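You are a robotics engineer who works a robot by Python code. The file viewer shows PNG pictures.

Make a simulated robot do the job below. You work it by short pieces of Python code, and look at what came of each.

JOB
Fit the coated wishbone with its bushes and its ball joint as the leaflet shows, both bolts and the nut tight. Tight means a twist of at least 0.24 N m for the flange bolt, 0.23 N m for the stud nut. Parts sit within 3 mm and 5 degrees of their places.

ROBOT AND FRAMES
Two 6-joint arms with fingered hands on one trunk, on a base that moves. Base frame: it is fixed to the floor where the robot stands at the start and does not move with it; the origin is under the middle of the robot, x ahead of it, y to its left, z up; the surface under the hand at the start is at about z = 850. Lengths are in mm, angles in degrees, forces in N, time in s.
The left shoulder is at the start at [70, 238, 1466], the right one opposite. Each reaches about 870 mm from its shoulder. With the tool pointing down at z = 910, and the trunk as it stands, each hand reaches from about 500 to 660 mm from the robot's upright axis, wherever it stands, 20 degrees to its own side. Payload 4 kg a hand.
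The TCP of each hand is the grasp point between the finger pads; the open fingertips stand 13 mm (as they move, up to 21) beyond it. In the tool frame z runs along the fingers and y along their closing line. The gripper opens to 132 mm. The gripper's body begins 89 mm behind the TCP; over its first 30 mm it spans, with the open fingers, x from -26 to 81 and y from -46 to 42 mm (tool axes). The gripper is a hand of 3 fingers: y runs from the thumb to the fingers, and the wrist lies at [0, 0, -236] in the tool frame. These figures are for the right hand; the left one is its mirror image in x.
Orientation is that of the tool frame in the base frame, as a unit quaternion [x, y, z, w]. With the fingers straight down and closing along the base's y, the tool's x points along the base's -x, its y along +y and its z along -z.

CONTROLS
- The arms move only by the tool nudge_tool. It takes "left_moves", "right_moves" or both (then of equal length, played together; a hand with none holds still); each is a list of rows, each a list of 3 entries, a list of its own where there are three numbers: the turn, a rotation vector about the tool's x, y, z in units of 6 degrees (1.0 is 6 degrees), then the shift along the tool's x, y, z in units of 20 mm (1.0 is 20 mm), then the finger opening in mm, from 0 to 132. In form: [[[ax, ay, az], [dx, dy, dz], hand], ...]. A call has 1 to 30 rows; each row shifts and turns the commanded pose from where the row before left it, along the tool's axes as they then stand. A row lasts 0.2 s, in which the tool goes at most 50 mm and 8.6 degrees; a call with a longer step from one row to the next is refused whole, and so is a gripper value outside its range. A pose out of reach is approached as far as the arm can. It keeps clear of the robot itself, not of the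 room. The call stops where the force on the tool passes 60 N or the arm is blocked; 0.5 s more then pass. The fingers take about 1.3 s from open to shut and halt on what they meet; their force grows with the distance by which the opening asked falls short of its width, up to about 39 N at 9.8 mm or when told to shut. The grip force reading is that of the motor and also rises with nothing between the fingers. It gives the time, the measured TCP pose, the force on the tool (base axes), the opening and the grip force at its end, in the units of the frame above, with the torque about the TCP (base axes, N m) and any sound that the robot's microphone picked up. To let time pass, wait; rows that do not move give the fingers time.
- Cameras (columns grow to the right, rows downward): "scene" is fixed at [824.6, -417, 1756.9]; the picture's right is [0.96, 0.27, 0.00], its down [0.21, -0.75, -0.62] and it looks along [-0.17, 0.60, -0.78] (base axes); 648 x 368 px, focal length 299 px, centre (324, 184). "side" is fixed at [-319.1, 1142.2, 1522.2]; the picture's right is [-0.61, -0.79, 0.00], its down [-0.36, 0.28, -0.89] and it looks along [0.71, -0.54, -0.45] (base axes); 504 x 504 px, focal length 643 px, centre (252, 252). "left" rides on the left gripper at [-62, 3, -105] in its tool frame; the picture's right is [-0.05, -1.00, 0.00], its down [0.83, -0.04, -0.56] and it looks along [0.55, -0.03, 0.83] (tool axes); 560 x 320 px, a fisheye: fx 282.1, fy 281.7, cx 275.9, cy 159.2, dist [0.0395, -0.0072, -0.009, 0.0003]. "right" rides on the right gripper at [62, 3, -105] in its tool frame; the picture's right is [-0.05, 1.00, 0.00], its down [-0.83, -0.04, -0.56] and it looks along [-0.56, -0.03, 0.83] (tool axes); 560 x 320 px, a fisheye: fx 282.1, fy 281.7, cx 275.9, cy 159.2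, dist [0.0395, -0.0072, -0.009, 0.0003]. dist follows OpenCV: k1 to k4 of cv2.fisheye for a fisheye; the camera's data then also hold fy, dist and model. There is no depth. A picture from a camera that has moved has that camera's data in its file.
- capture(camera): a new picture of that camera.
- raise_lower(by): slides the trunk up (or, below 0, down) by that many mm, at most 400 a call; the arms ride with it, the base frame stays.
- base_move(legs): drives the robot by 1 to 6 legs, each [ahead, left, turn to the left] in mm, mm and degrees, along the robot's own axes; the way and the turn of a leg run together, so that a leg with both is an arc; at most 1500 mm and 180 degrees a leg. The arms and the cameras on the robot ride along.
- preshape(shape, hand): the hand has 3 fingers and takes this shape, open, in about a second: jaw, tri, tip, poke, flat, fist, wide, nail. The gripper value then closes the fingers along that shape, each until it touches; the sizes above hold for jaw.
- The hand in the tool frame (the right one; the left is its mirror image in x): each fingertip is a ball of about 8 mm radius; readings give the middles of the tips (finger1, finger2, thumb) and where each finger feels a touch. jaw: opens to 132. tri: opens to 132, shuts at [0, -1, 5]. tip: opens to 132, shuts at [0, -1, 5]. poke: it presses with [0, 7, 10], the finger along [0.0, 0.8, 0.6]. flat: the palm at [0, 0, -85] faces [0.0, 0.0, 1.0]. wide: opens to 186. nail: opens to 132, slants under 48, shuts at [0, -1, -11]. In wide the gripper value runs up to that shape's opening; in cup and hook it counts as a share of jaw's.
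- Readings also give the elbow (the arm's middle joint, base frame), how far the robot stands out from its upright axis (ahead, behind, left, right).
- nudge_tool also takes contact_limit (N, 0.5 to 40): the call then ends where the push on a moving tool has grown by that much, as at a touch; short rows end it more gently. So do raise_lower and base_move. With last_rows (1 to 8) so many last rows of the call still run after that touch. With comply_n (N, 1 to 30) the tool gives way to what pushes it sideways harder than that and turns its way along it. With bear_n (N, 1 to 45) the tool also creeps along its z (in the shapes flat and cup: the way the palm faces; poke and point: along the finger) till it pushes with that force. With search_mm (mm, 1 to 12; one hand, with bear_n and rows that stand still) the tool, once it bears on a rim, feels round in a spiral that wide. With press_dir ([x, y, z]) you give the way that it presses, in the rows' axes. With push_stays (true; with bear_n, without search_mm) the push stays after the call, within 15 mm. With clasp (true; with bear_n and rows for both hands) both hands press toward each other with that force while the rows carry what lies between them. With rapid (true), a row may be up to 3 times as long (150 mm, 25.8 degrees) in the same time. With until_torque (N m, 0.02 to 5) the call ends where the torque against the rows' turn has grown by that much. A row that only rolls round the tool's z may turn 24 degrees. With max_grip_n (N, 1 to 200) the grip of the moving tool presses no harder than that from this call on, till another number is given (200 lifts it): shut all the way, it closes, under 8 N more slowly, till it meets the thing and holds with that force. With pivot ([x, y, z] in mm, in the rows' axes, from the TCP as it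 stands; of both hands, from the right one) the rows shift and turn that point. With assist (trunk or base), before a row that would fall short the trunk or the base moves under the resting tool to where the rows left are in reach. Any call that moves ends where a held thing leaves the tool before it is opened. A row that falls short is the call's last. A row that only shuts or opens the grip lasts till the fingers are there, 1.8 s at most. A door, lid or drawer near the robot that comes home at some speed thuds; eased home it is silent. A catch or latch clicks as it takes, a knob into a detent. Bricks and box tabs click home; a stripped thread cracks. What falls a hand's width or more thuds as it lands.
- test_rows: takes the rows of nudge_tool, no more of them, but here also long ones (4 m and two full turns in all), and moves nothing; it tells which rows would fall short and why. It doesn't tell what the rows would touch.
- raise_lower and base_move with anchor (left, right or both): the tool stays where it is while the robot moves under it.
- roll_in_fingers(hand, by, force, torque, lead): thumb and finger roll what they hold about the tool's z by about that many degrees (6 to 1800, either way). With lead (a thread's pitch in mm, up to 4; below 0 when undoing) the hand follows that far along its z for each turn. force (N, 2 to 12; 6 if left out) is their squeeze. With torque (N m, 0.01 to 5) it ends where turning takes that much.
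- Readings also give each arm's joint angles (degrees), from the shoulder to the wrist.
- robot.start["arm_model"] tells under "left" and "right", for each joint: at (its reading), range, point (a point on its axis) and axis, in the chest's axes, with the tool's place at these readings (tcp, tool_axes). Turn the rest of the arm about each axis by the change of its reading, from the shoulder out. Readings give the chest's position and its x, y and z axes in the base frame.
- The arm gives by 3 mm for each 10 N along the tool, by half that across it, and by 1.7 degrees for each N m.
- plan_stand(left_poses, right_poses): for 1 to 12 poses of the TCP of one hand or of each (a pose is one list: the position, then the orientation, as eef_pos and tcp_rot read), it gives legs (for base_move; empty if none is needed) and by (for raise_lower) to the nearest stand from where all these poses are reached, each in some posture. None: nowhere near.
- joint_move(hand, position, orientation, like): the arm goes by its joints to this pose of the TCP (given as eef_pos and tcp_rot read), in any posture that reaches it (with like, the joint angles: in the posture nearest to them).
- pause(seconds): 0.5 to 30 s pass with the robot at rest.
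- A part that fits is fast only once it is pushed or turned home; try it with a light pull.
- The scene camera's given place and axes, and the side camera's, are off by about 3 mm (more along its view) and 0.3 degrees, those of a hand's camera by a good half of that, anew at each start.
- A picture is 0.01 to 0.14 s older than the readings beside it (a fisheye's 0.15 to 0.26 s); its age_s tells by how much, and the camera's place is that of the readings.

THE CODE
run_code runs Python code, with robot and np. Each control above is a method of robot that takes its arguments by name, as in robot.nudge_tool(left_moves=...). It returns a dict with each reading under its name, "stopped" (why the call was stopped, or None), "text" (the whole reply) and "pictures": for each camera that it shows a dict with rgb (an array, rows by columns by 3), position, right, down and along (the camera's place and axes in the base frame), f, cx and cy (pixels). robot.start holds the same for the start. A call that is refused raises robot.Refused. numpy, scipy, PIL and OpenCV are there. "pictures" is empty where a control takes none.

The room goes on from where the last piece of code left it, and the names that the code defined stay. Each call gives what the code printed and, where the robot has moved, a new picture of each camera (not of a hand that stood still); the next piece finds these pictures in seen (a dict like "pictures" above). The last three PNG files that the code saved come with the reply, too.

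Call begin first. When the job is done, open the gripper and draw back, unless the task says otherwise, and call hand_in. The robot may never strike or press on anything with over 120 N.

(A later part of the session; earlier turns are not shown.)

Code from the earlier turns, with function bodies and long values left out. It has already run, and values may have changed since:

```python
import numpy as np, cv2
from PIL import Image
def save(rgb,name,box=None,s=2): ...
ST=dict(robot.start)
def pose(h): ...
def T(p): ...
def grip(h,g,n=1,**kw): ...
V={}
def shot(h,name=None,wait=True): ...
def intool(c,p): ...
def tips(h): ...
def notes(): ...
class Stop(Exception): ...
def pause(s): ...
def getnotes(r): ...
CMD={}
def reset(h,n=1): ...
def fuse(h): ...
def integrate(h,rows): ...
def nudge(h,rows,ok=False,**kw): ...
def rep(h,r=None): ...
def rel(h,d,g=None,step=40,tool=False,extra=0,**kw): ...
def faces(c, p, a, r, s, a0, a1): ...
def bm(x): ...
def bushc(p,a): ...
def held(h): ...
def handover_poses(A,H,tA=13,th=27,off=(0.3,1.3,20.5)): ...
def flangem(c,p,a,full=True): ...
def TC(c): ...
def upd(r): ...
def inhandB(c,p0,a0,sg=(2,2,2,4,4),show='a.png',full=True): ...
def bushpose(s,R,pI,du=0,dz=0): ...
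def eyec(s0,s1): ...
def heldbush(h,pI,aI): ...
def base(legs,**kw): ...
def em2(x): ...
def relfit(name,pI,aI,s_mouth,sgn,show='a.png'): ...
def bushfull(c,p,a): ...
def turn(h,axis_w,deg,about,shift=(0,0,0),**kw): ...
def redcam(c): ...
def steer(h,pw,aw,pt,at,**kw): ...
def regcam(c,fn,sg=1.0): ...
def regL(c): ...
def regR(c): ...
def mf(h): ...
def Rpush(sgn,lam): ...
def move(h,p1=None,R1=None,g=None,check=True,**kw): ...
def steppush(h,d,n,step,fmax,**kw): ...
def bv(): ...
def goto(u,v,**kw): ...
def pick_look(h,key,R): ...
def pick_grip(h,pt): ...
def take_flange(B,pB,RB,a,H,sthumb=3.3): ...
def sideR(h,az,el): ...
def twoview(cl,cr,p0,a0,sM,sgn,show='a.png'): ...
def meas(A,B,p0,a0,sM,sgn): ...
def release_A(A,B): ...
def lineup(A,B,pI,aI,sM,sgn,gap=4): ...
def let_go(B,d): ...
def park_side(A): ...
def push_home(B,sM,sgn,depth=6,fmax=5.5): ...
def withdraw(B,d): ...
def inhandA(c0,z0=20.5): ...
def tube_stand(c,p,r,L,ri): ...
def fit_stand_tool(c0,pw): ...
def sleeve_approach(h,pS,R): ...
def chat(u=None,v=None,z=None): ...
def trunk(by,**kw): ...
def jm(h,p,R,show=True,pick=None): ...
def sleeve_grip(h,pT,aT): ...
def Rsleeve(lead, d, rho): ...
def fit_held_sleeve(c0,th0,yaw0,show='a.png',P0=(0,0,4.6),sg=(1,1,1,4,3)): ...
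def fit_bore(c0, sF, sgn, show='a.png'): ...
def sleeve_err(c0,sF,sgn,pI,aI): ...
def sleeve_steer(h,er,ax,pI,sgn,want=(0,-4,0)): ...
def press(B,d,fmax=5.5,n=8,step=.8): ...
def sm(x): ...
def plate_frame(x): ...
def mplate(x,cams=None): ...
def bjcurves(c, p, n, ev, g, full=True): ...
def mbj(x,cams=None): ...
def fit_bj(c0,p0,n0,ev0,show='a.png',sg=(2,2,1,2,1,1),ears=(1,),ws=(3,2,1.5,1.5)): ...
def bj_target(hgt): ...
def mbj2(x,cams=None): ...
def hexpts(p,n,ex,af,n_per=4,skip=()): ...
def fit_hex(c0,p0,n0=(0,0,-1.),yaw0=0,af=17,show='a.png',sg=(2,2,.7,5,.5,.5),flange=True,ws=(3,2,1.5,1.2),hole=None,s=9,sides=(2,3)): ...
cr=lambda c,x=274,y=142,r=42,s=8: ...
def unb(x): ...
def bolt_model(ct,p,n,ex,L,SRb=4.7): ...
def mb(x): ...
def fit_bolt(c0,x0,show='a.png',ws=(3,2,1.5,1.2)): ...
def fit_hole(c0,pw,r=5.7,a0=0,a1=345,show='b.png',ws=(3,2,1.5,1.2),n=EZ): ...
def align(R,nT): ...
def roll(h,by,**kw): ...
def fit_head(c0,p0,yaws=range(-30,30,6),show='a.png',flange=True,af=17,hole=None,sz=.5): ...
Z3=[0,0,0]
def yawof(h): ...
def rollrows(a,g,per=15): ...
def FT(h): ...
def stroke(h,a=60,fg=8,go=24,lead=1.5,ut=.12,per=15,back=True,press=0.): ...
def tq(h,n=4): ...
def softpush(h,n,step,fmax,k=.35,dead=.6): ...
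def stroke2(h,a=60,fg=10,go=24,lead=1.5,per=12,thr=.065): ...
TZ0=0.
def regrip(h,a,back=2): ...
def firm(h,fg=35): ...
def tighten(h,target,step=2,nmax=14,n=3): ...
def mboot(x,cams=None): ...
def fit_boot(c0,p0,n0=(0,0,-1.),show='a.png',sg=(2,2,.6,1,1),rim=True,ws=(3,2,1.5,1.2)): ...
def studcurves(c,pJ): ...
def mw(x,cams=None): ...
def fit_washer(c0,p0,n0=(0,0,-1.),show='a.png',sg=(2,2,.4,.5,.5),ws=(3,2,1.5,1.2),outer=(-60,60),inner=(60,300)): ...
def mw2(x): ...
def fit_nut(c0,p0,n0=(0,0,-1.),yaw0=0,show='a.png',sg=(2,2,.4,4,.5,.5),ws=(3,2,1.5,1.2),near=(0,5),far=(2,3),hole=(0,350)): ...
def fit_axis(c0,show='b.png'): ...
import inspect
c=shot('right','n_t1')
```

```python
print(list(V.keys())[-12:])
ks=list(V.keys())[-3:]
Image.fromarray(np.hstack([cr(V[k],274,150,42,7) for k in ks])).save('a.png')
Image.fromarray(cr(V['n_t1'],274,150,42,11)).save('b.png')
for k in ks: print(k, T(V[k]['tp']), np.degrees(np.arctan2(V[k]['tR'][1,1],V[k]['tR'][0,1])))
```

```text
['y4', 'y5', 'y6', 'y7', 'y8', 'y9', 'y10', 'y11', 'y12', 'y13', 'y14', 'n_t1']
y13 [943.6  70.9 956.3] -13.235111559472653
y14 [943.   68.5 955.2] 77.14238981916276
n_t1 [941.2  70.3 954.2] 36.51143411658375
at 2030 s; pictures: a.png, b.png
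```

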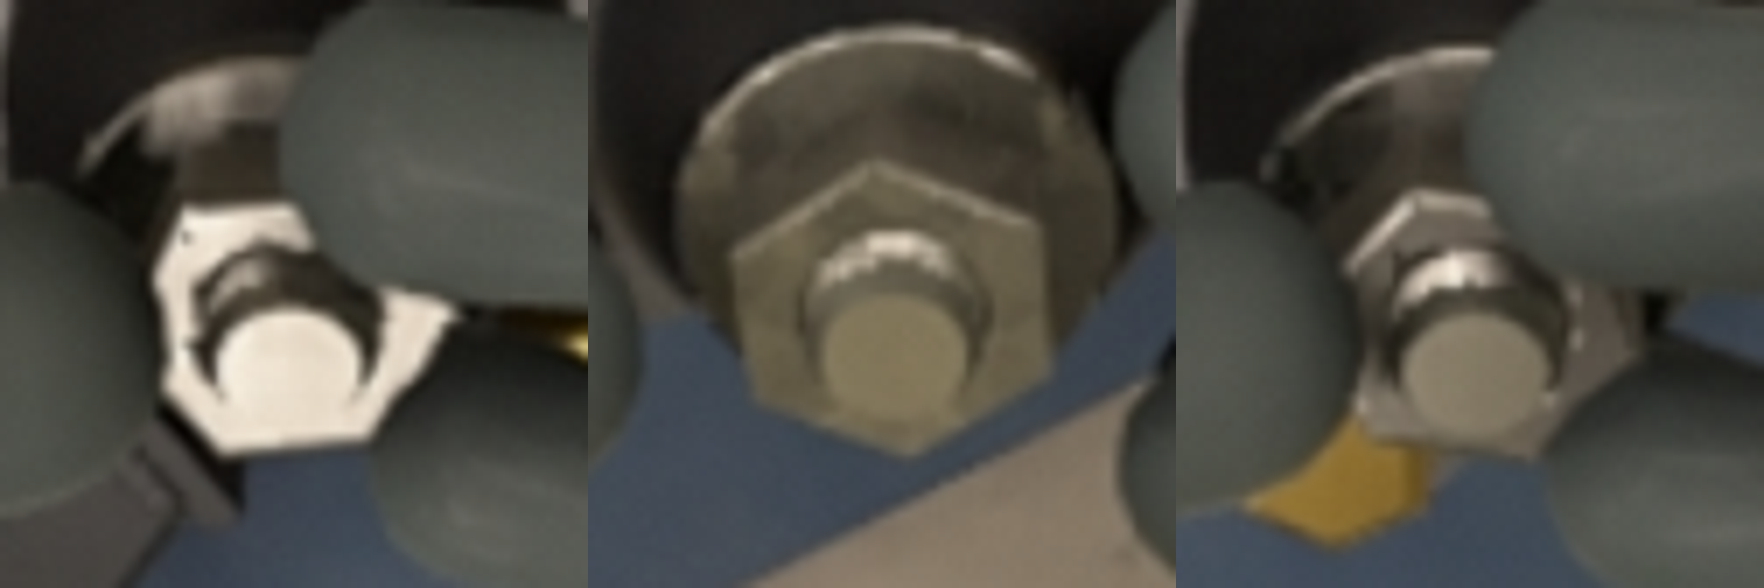

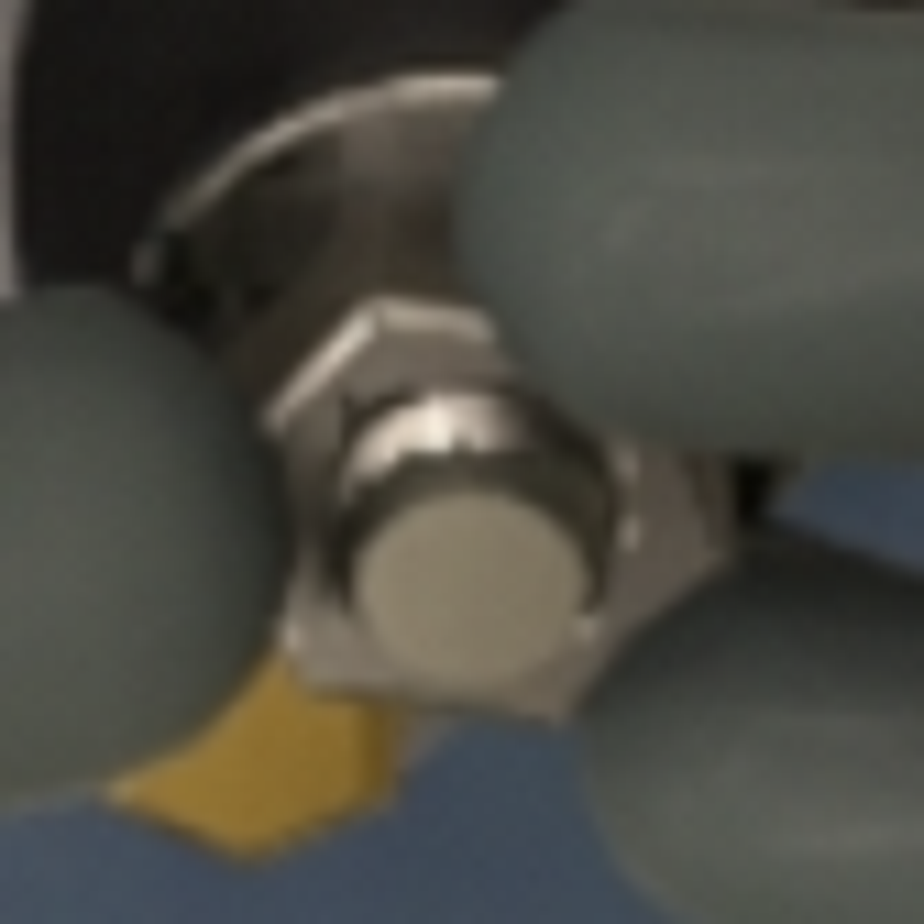

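```python
h='right'
nudge(h,rollrows(-4,0,2)+[[Z3,Z3,0]],ok=True); print(tq(h,2))
grip(h,0,max_grip_n=8,n=1,ok=True); grip(h,26,n=2,ok=True)
print(yawof(h), tq(h,3))
c=shot(h,'n_t2')
Image.fromarray(cr(c,274,150,42,11)).save('b.png')
```

```text
(array([ 1.8, -2.3, -0.4]), np.float64(-0.069903037407716), np.float64(0.00999995999067783))
23.08708758396005 (array([-0.2,  0.1,  0. ]), np.float64(-0.006684777571285014), np.float64(0.012480573690952722))
at 2036 s; pictures: scene, right, side, b.png
```

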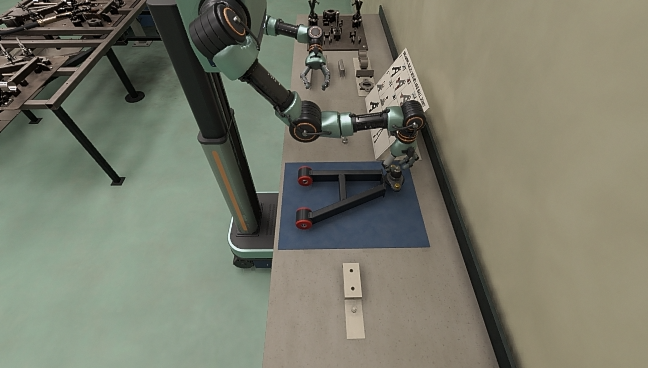

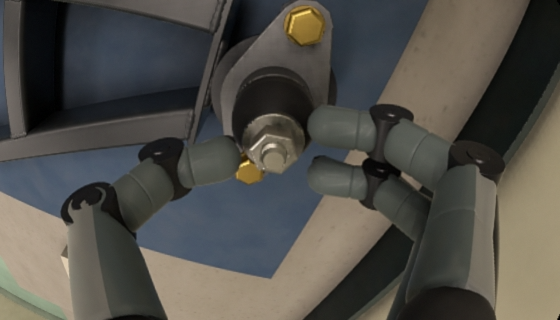

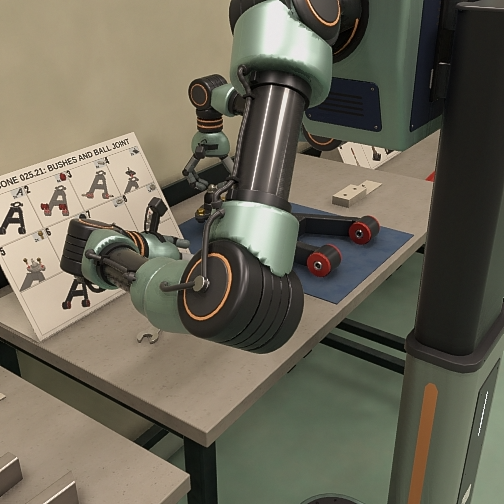

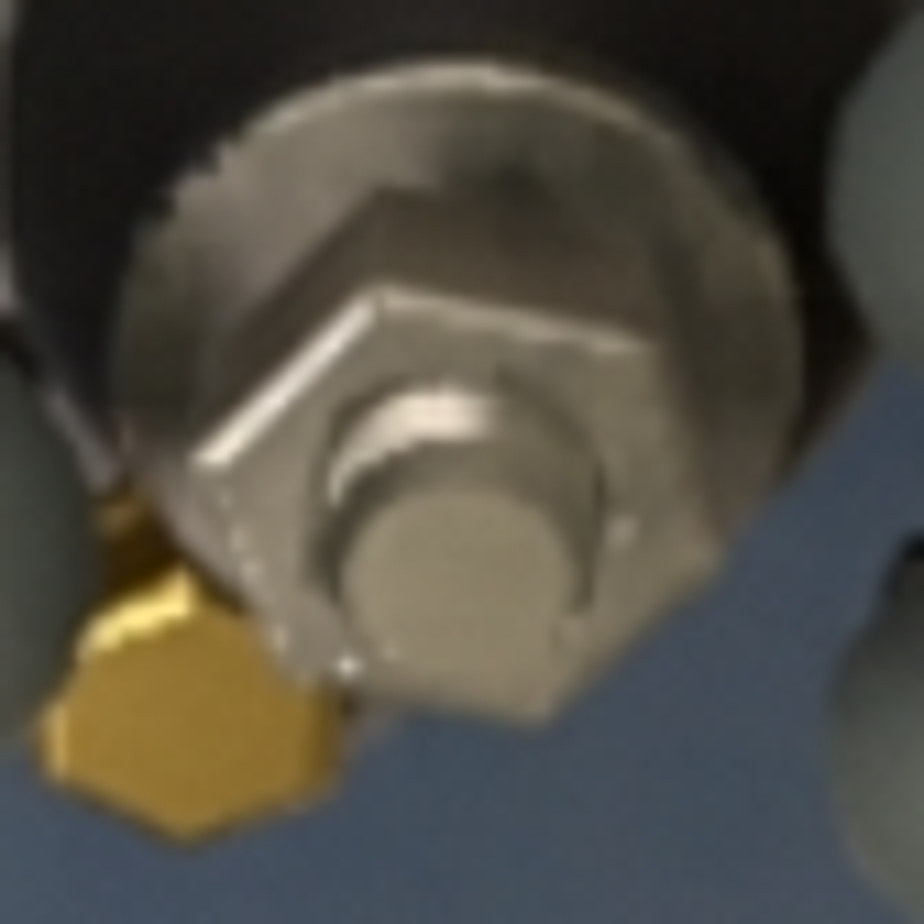

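```python
for y0 in (-20,20):
    p,n,yw=fit_nut(V['n_t2'],(0,.8,-10),yaw0=y0,show='a%d.png'%(y0>0))
p,n,yw=fit_nut(V['y14'],(0,.8,-9),yaw0=0,show='b.png')
print(yawof(h), T(pose(h)[0]), T(CMD[h][0]))
```

```text
fit [-0.28, -0.88, -0.49, 4.68, 0.22, 0.03] rms 0.67 n 78
top [ -0.3  -0.1 -10.5] n [ -0.    0.2 -57.3] yaw -15.3
fit [-0.54, -0.77, -0.2, 0.55, 0.03, -0.18] rms 0.62 n 78
top [ -0.5   0.  -10.2] n [  0.2   0.  -57.3] yaw 20.5
fit [-0.19, 0.22, -0.29, -4.0, -0.2, -0.41] rms 0.61 n 64
top [-0.2  1.  -9.3] n [  0.4  -0.2 -57.3] yaw -4.0
23.08708758396005 [941.7  69.9 953.9] [941.7  69.9 954. ]
at 2036 s; pictures: a0.png, a1.png, b.png
```

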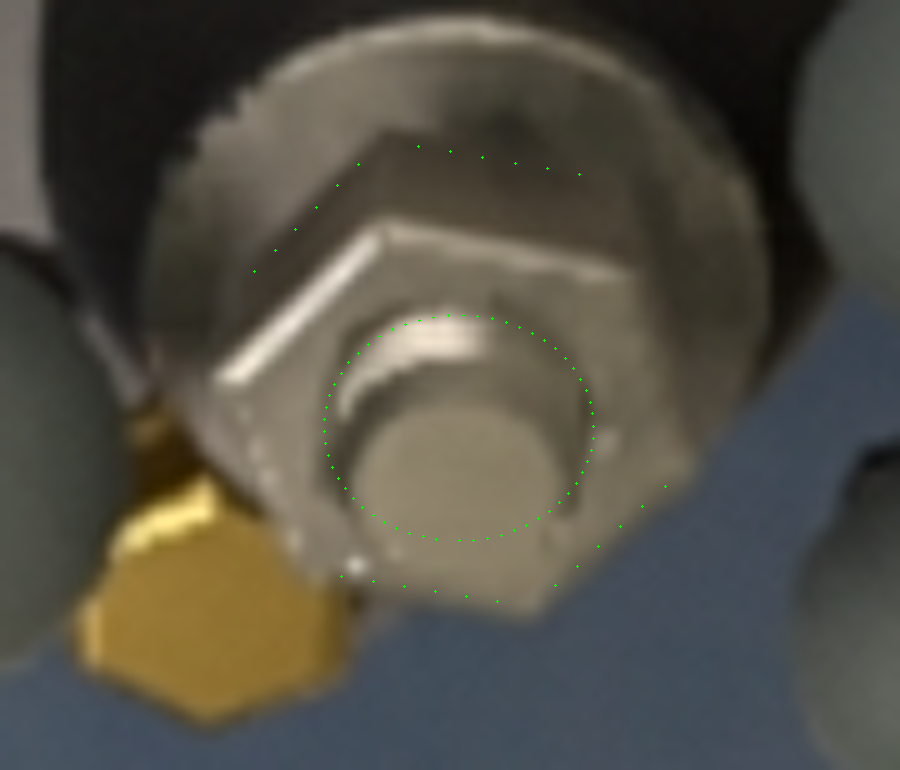

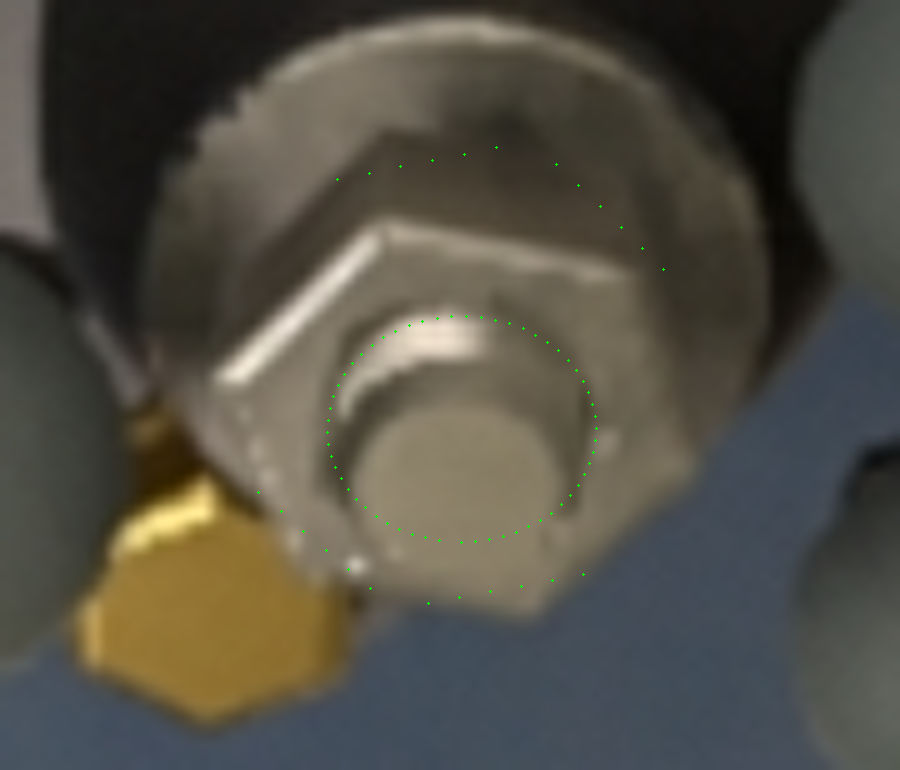

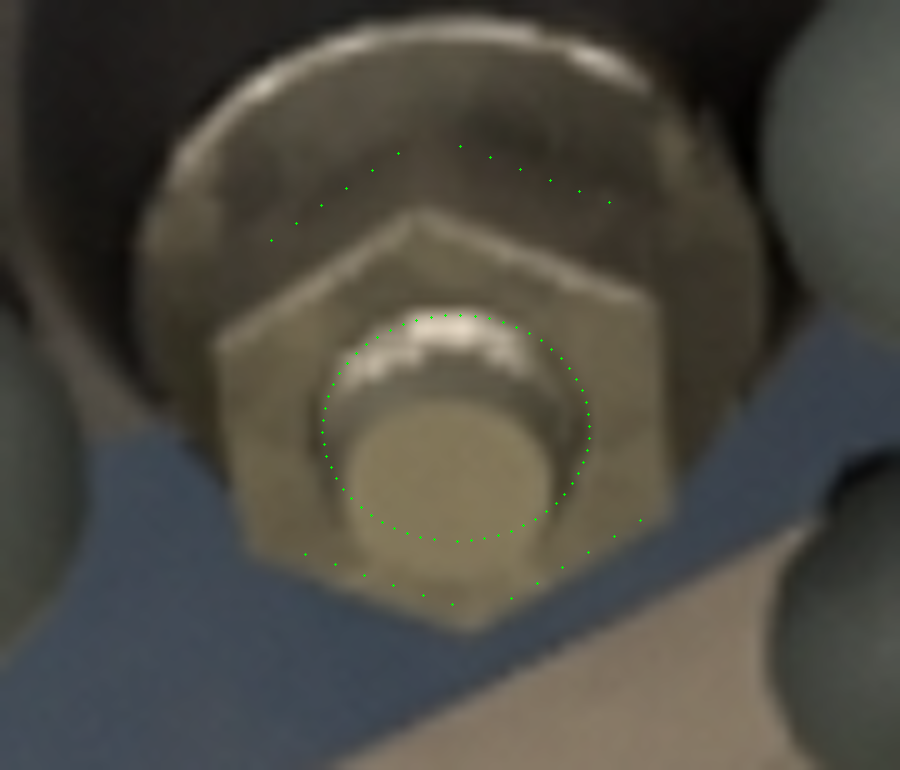

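```python
nudge(h,rollrows(-19,26,10)+[[Z3,Z3,26]],ok=True)
c=shot(h,'n_t3');p,n,yw=fit_nut(c,(0,.3,-10.3),yaw0=3,show='a.png')
print(yawof(h),T(pose(h)[0]),T(CMD[h][0]), FT(h))
```

```text
fit [-0.59, -0.62, -0.22, 2.23, -0.0, -0.49] rms 0.62 n 73
top [ -0.6  -0.3 -10.5] n [  0.5  -0.  -57.3] yaw 5.2
42.03786617841279 [941.8  70.  953.9] [941.8  69.9 954. ] (array([-0.6, -0.7,  0.1]), array([-0., -0.,  0.]))
at 2037 s; pictures: scene, right, side, a.png
```

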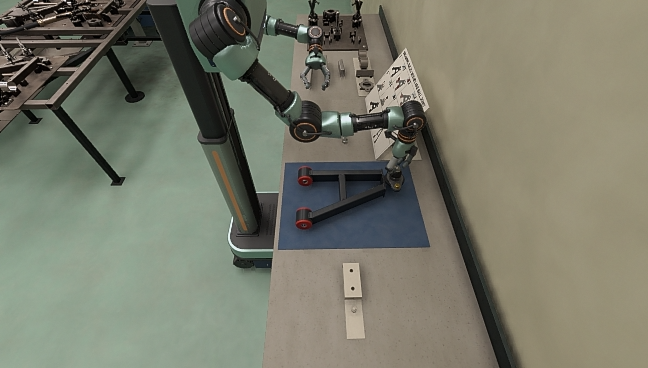

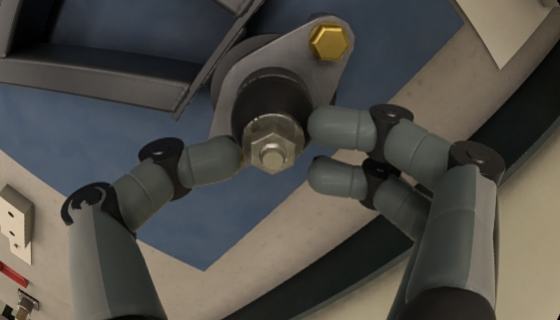

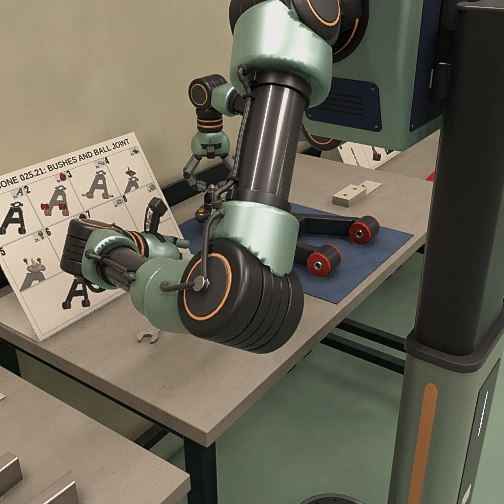

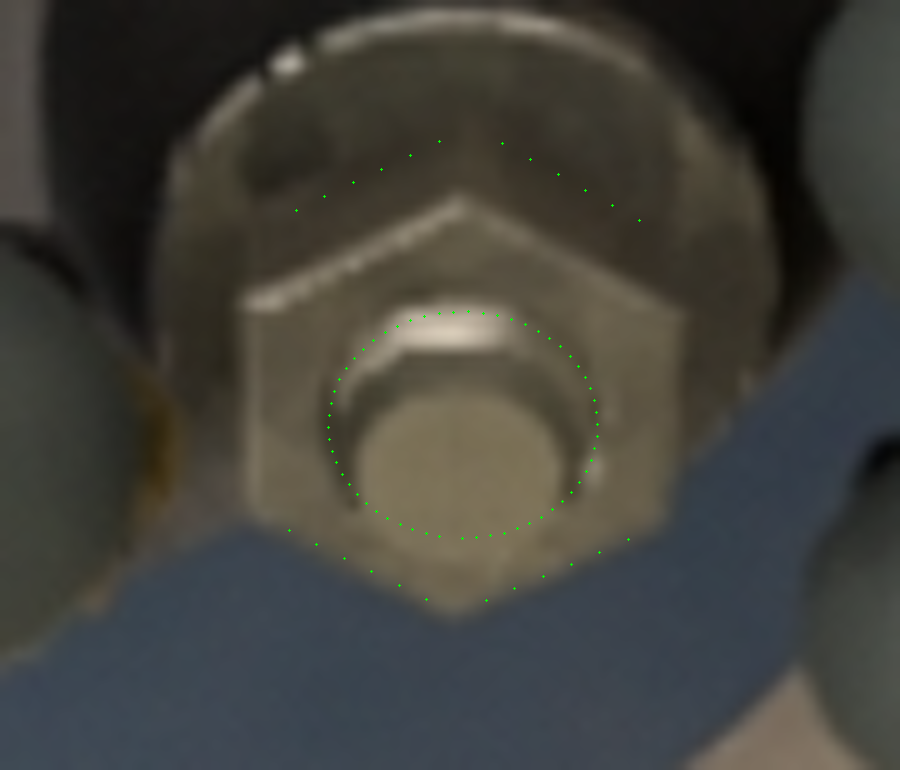

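```python
rel(h,[-.5,-.9,0],tool=True,ok=True)
firm(h,38)
print(ST[h+'_grip_force'],ST[h+'_finger_gap'],ST.get(h+'_touch'),T(pose(h)[0]))
c=shot(h,'n_t4');Image.fromarray(cr(c,274,150,42,10)).save('b.png')
```

```text
right t=2037.5 T [941.8  70.1 954. ] F [ 0.6 -0.2  0.3] Tq [-0.06, 0.04, 0.0] gap 26.7 gf 0.1
   tips [[11.7, 10.3, -10.6], [-12.0, 11.0, -11.2], [0.2, -14.9, -12.4]] touch [[6.9, 4.0, -5.5], [-7.1, 6.6, -5.4], [-0.8, -9.1, -10.5]] gap 8.8 gf 6.8
   tips [[12.6, 8.7, -10.6], [-12.2, 11.7, -10.5], [-0.2, -15.2, -11.9]] touch [[7.0, 3.7, -3.7], [-7.2, 5.3, -3.8], [-2.5, -9.6, -5.2]] gap 5.7 gf 38.3
(array([-0.5,  0.9, -2.4]), np.float64(0.10999099732817491), np.float64(0.012267289148154465))
38.0 4.5 [[7.0, 4.5, -3.3], [-6.7, 5.1, -4.2], [-2.5, -8.7, -5.5]] [941.5  69.9 955.6]
at 2043 s; pictures: scene, right, side, b.png
```

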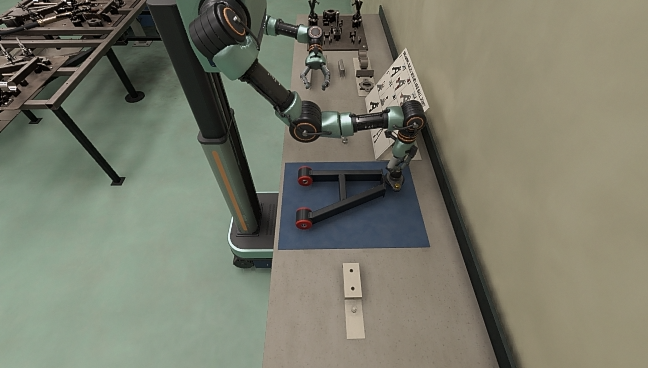

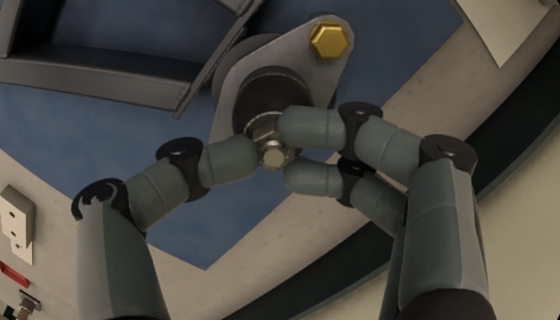

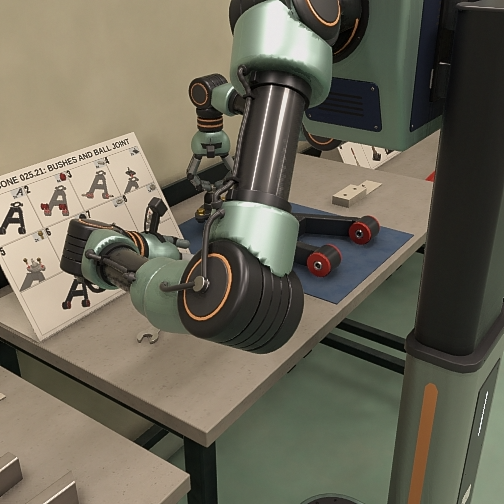

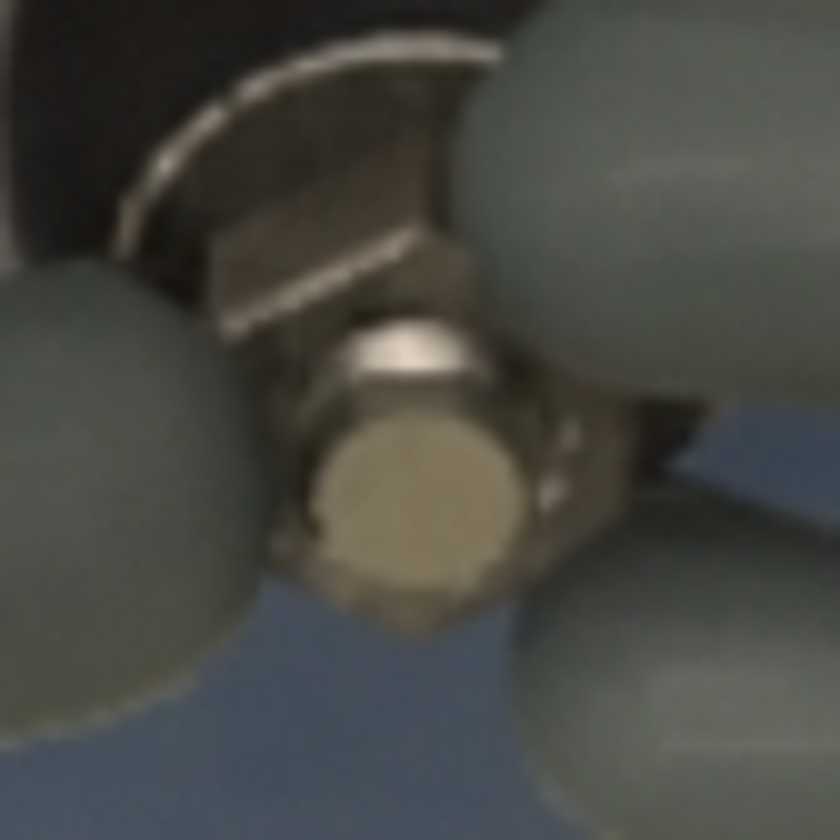

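```python
tighten('right',.34,step=4,nmax=12,n=3)
c=shot(h,'n_t5');Image.fromarray(cr(c,274,150,42,10)).save('b.png')
```

```text
yaw 38.2 F [ 0.4  0.9 -2.4] twist 0.027 +-0.005 gap 4.4 gf 38.3 [[7.2, 4.1, -3.9], [-7.2, 5.3, -2.3], [-2.4, -9.4, -6.2]] 
yaw 34.7 F [ 1.   0.2 -4.3] twist 0.240 +-0.016 gap 4.3 gf 37.5 [[7.2, 3.5, -4.9], [-6.3, 5.5, -2.8], [2.1, -9.0, -5.5]] 
yaw 30.7 F [ 0.6  0.7 -2.7] twist 0.263 +-0.009 gap 3.7 gf 37.7 [[6.3, 3.2, -3.1], [-7.3, 6.2, -4.2], [1.9, -8.7, -5.0]] 
yaw 26.6 F [ 2.2  0.7 -4.2] twist 0.270 +-0.029 gap 3.6 gf 37.8 [[7.3, 2.9, -2.8], [-7.6, 6.5, -3.1], [2.4, -8.9, -5.5]] 
yaw 22.8 F [ 2.9 -0.6 -3. ] twist 0.290 +-0.014 gap 3.7 gf 37.4 [[6.7, 2.7, -3.7], [-6.3, 5.9, -3.6], [1.0, -8.5, -5.1]] 
yaw 18.5 F [ 3.4 -1.2 -3. ] twist 0.260 +-0.008 gap 3.7 gf 37.5 [[7.0, 1.9, -4.6], [-6.6, 5.7, -2.9], [1.4, -9.2, -4.9]] 
yaw 14.3 F [ 2.7  0.6 -2.7] twist 0.150 +-0.022 gap 3.3 gf 37.3 [[6.6, 1.7, -5.3], [-7.3, 7.1, -2.8], [-0.6, -8.5, -4.9]]
at 2058 s; pictures: scene, right, side, b.png
```

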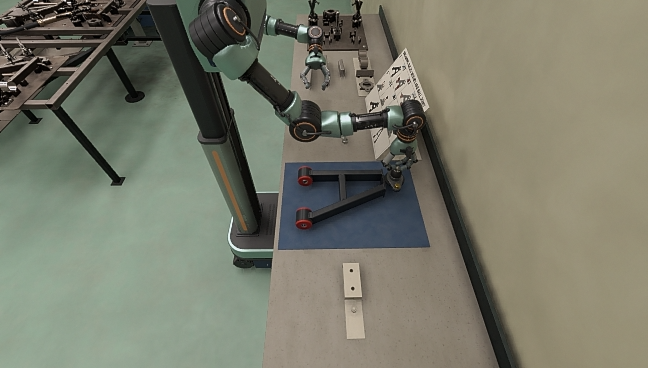

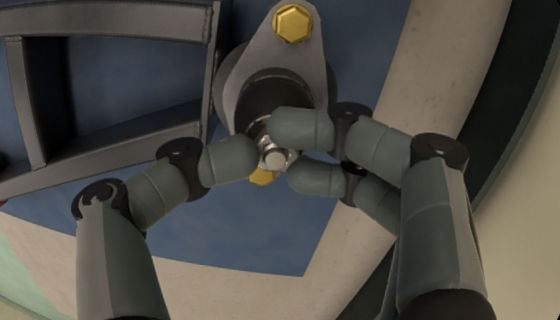

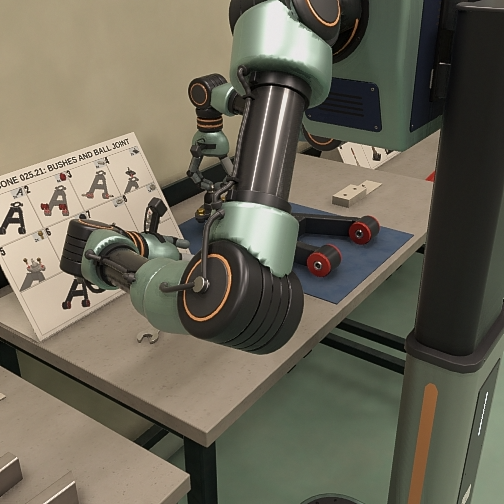

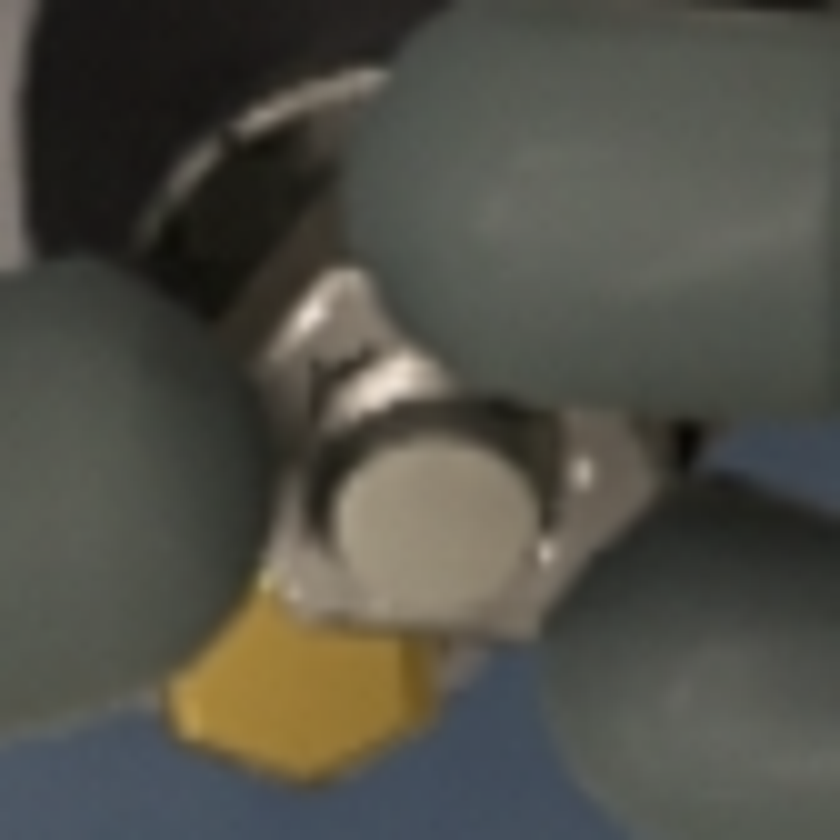

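```python
nudge(h,rollrows(-4,0,2)+[[Z3,Z3,0]],ok=True); print(tq(h,2))
grip(h,0,max_grip_n=8,n=1,ok=True); grip(h,26,n=2,ok=True)
print(yawof(h), tq(h,4))
nudge(h,rollrows(yawof(h)-42.04,26,10)+[[Z3,Z3,26]],ok=True)
c=shot(h,'n_t6');p,n,yw=fit_nut(c,(0,.7,-10.3),yaw0=8,show='a.png')
print(yawof(h),T(pose(h)[0]),T(CMD[h][0]), FT(h))
Image.fromarray(np.hstack([cr(V[k],274,145,42,9) for k in ('n_t3','n_t6')])).save('b.png')
```

```text
(array([ 3.4,  1. , -2.3]), np.float64(0.18002102188555225), np.float64(6.658429846079228e-05))
17.60259250445045 (array([ 0.2, -0.1,  0.1]), np.float64(0.0025327319399559576), np.float64(0.0146726209211666))
fit [0.31, -0.12, -0.31, 0.87, -0.13, -0.4] rms 0.67 n 73
top [  0.3   0.6 -10.6] n [  0.4  -0.1 -57.3] yaw 8.9
42.51079754031213 [941.6  68.7 955.2] [941.4  69.6 955.6] (array([-1.2,  0.2,  0.1]), array([-0., -0.,  0.]))
at 2066 s; pictures: scene, right, side, a.png, b.png
```

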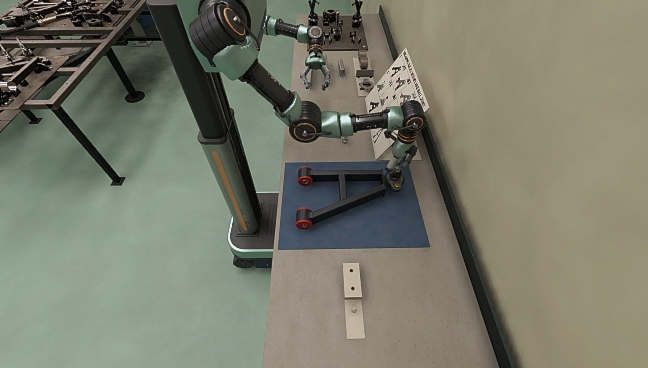

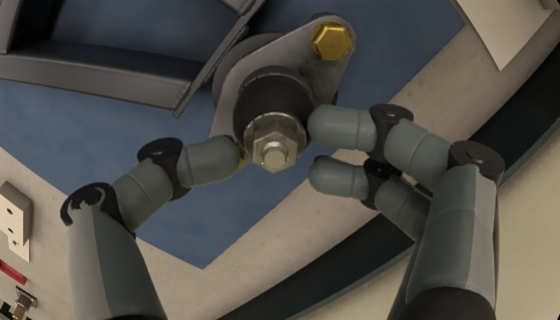

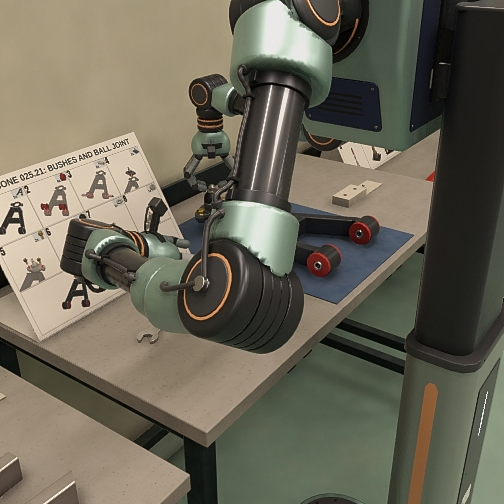

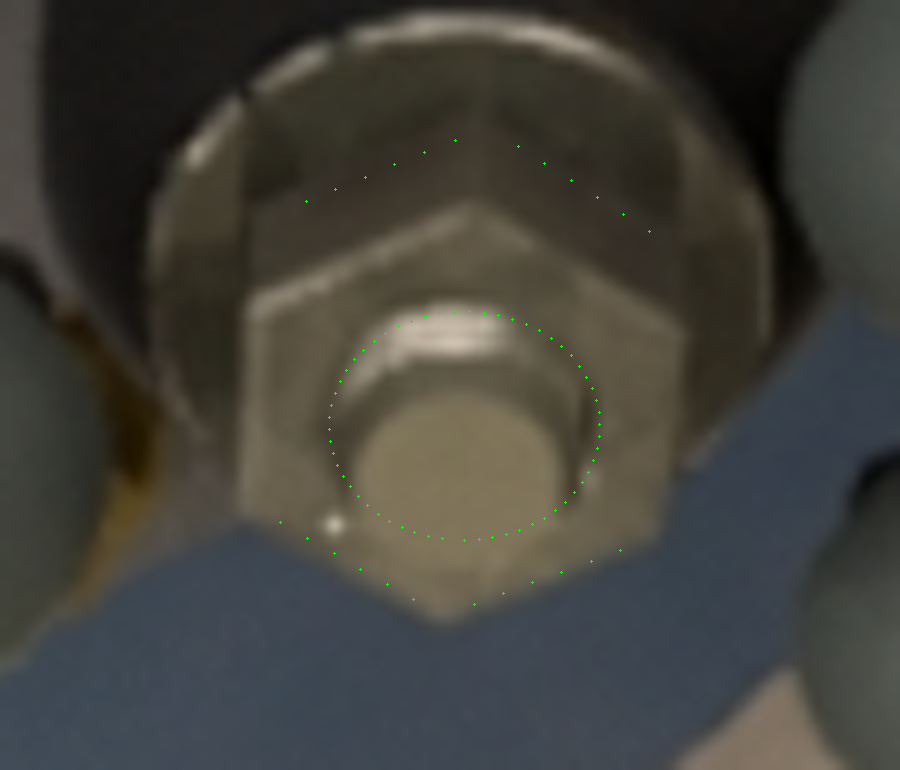

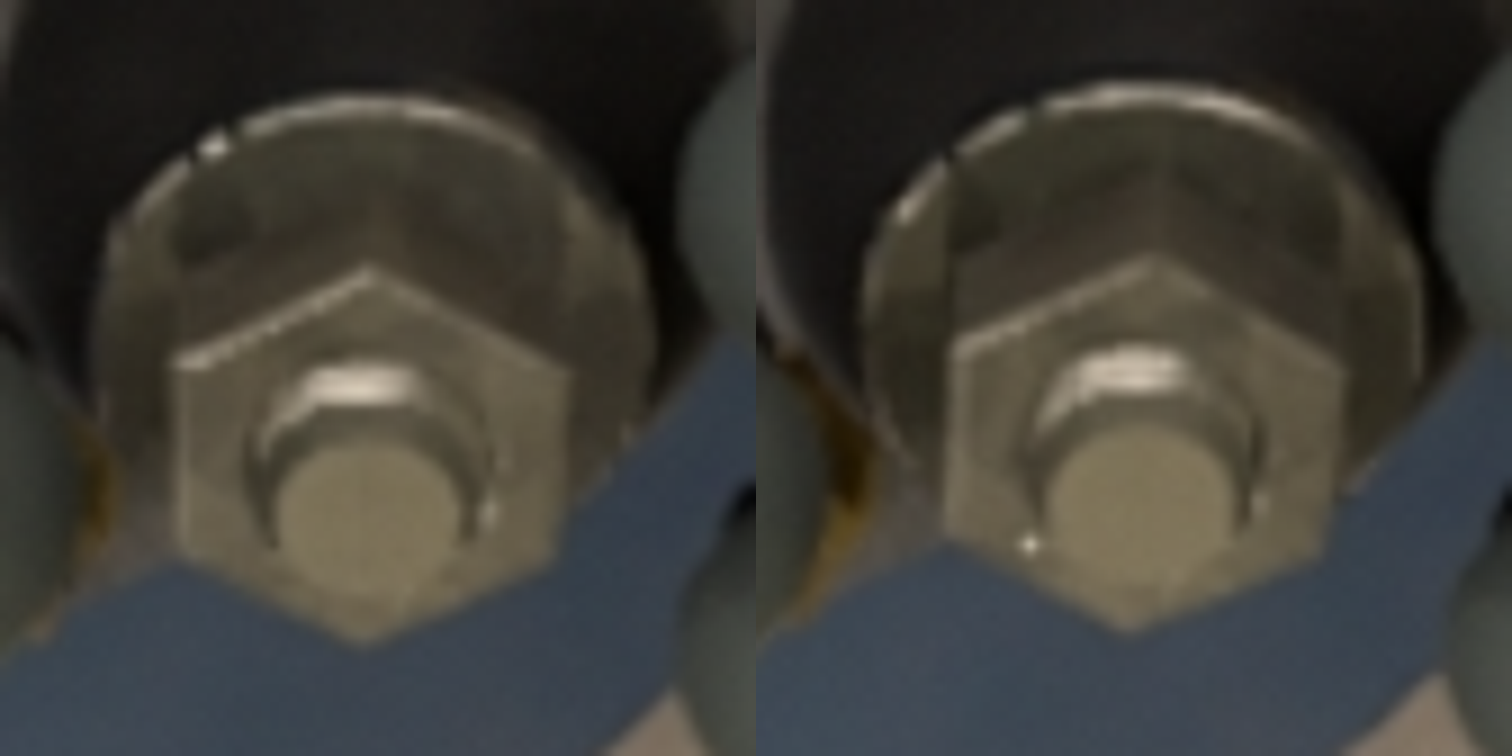

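```python
nudge(h,rollrows(4,26,10)+[[Z3,Z3,26]],ok=True)
c=shot(h,'n_t7');p,n,yw=fit_nut(c,(0,.7,-10.3),yaw0=5,show=None);print(yawof(h),T(pose(h)[0]),T(CMD[h][0]))
d=np.array([p[0]-0,p[1]-.7,p[2]+10.8]);print(d)
if np.linalg.norm(d)>.3: rel(h,list(d),tool=True,ok=True)
grip(h,0,max_grip_n=10,n=2);tips(h)
grip(h,0,max_grip_n=39,n=2);tips(h);print(FT(h),T(pose(h)[0]))
for i in range(5):
    r=nudge(h,[[[0,0,4/6],Z3,0]],ok=True);F,Tq=FT(h)
    print('yaw %.1f'%yawof(h),F,'twist %.3f'%-Tq[2],ST[h+'_finger_gap'],ST[h+'_grip_force'],ST.get(h+'_touch'),r.get('heard',''),r['stopped'])
    if -Tq[2]>.37 or r['stopped']: break
print(tq(h,3))
c=shot(h,'n_t8',wait=False);Image.fromarray(cr(c,274,150,42,10)).save('b.png')
```

```text
fit [0.12, -0.13, -0.35, 2.1, 0.13, -0.51] rms 0.66 n 75
top [  0.1   0.6 -10.6] n [  0.5   0.1 -57.3] yaw 7.1
38.590793167476214 [941.   68.8 953.8] [941.4  69.5 955.3]
[ 0.1 -0.1  0.2]
   tips [[11.6, 11.6, -10.8], [-12.0, 10.4, -11.6], [1.0, -13.5, -13.7]] touch [[6.7, 6.2, -4.6], [-5.5, 7.4, -6.0], [-1.0, -8.2, -10.2]] gap 8.8 gf 10.6
   tips [[11.8, 11.2, -10.6], [-12.0, 10.4, -11.6], [-0.1, -14.1, -11.0]] touch [[6.6, 7.0, -4.5], [-7.6, 6.1, -4.0], [-3.2, -8.1, -5.5]] gap 5.8 gf 39.7
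(array([ 0. , -0.2, -0.4]), array([-0. , -0. ,  0.1])) [941.7  68.6 953.8]
yaw 34.5 [-0.7 -1.9 -3.4] twist 0.180 4.6 38.9 [[6.4, 5.4, -2.8], [-6.6, 6.3, -4.2], [1.4, -8.3, -6.1]]  None
yaw 31.3 [ 0.2 -0.2 -3.1] twist 0.230 4.8 38.9 [[6.4, 4.5, -2.9], [-7.5, 5.7, -2.8], [3.2, -7.9, -6.8]]  None
yaw 27.1 [ 0.7 -3.  -2.6] twist 0.300 4.5 38.9 [[6.5, 3.0, -3.0], [-7.2, 5.7, -3.1], [1.8, -7.5, -6.3]]  None
yaw 23.2 [ 0.  -0.6 -2.7] twist 0.340 4.1 38.9 [[7.2, 4.7, -2.4], [-7.1, 5.5, -3.1], [2.3, -8.5, -6.1]]  None
yaw 19.3 [ 1.1 -2.3 -2.4] twist 0.310 3.9 38.9 [[7.1, 4.6, -4.0], [-7.6, 6.8, -3.0], [2.0, -9.0, -6.4]]  None
(array([ 1.3, -2.3, -2.7]), np.float64(-0.29017027982972016), np.float64(0.008202381225344463))
at 2073 s; pictures: scene, right, side, b.png
```

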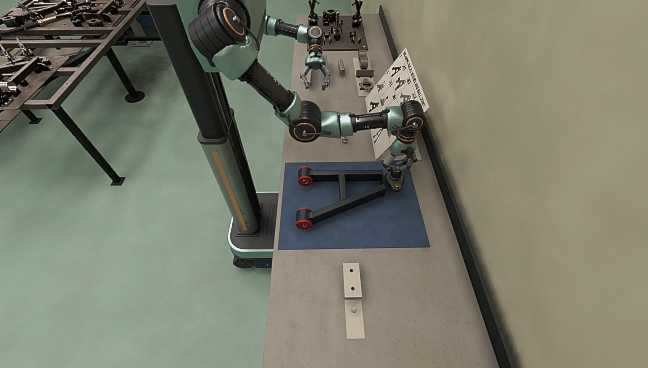

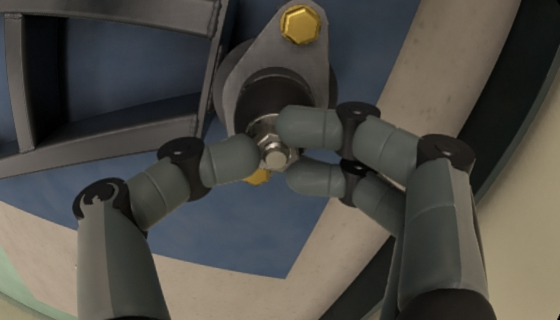

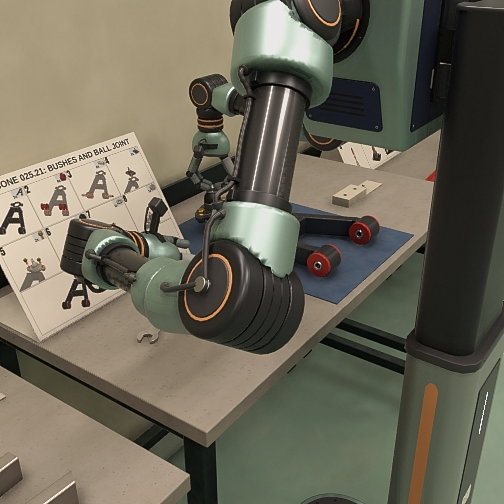

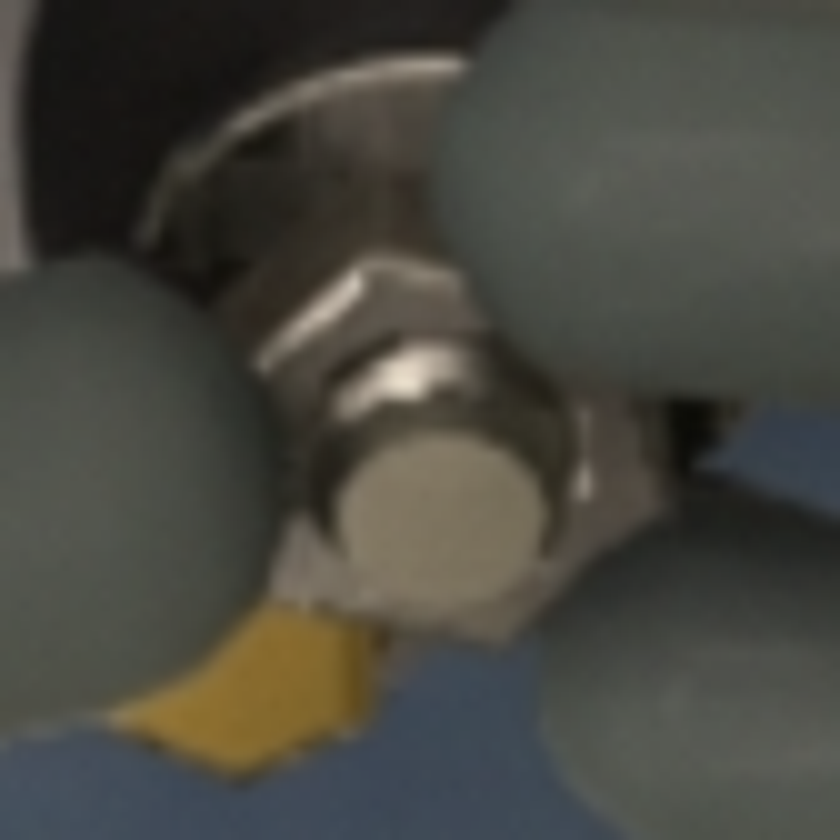

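```python
grip(h,0,max_grip_n=8,n=1,ok=True); print(FT(h)); grip(h,26,n=2,ok=True)
print(yawof(h), tq(h,3))
nudge(h,rollrows(yawof(h)-38.59,26,10)+[[Z3,Z3,26]],ok=True)
c=shot(h,'n_t9');p,n,yw=fit_nut(c,(0,.7,-10.5),yaw0=10,show='a.png')
print(yawof(h),T(pose(h)[0]),T(CMD[h][0]), FT(h))
Image.fromarray(np.hstack([cr(V[k],274,145,42,9) for k in ('n_t7','n_t9')])).save('b.png')
```

```text
(array([ 1.7, -1.9, -3. ]), array([ 0. ,  0. , -0.1]))
18.62779115924781 (array([-0.1,  0. ,  0.1]), np.float64(1.7958437615926925e-05), np.float64(0.016366421786665246))
fit [0.26, -0.8, -0.11, -1.22, -0.01, -0.5] rms 0.63 n 73
top [  0.3  -0.1 -10.6] n [  0.5  -0.  -57.3] yaw 8.8
38.80980383138508 [941.9  69.  955.3] [941.6  68.8 954.4] (array([-0.1,  0.1, -0.4]), array([-0.,  0., -0.]))
at 2078 s; pictures: scene, right, side, a.png, b.png
```

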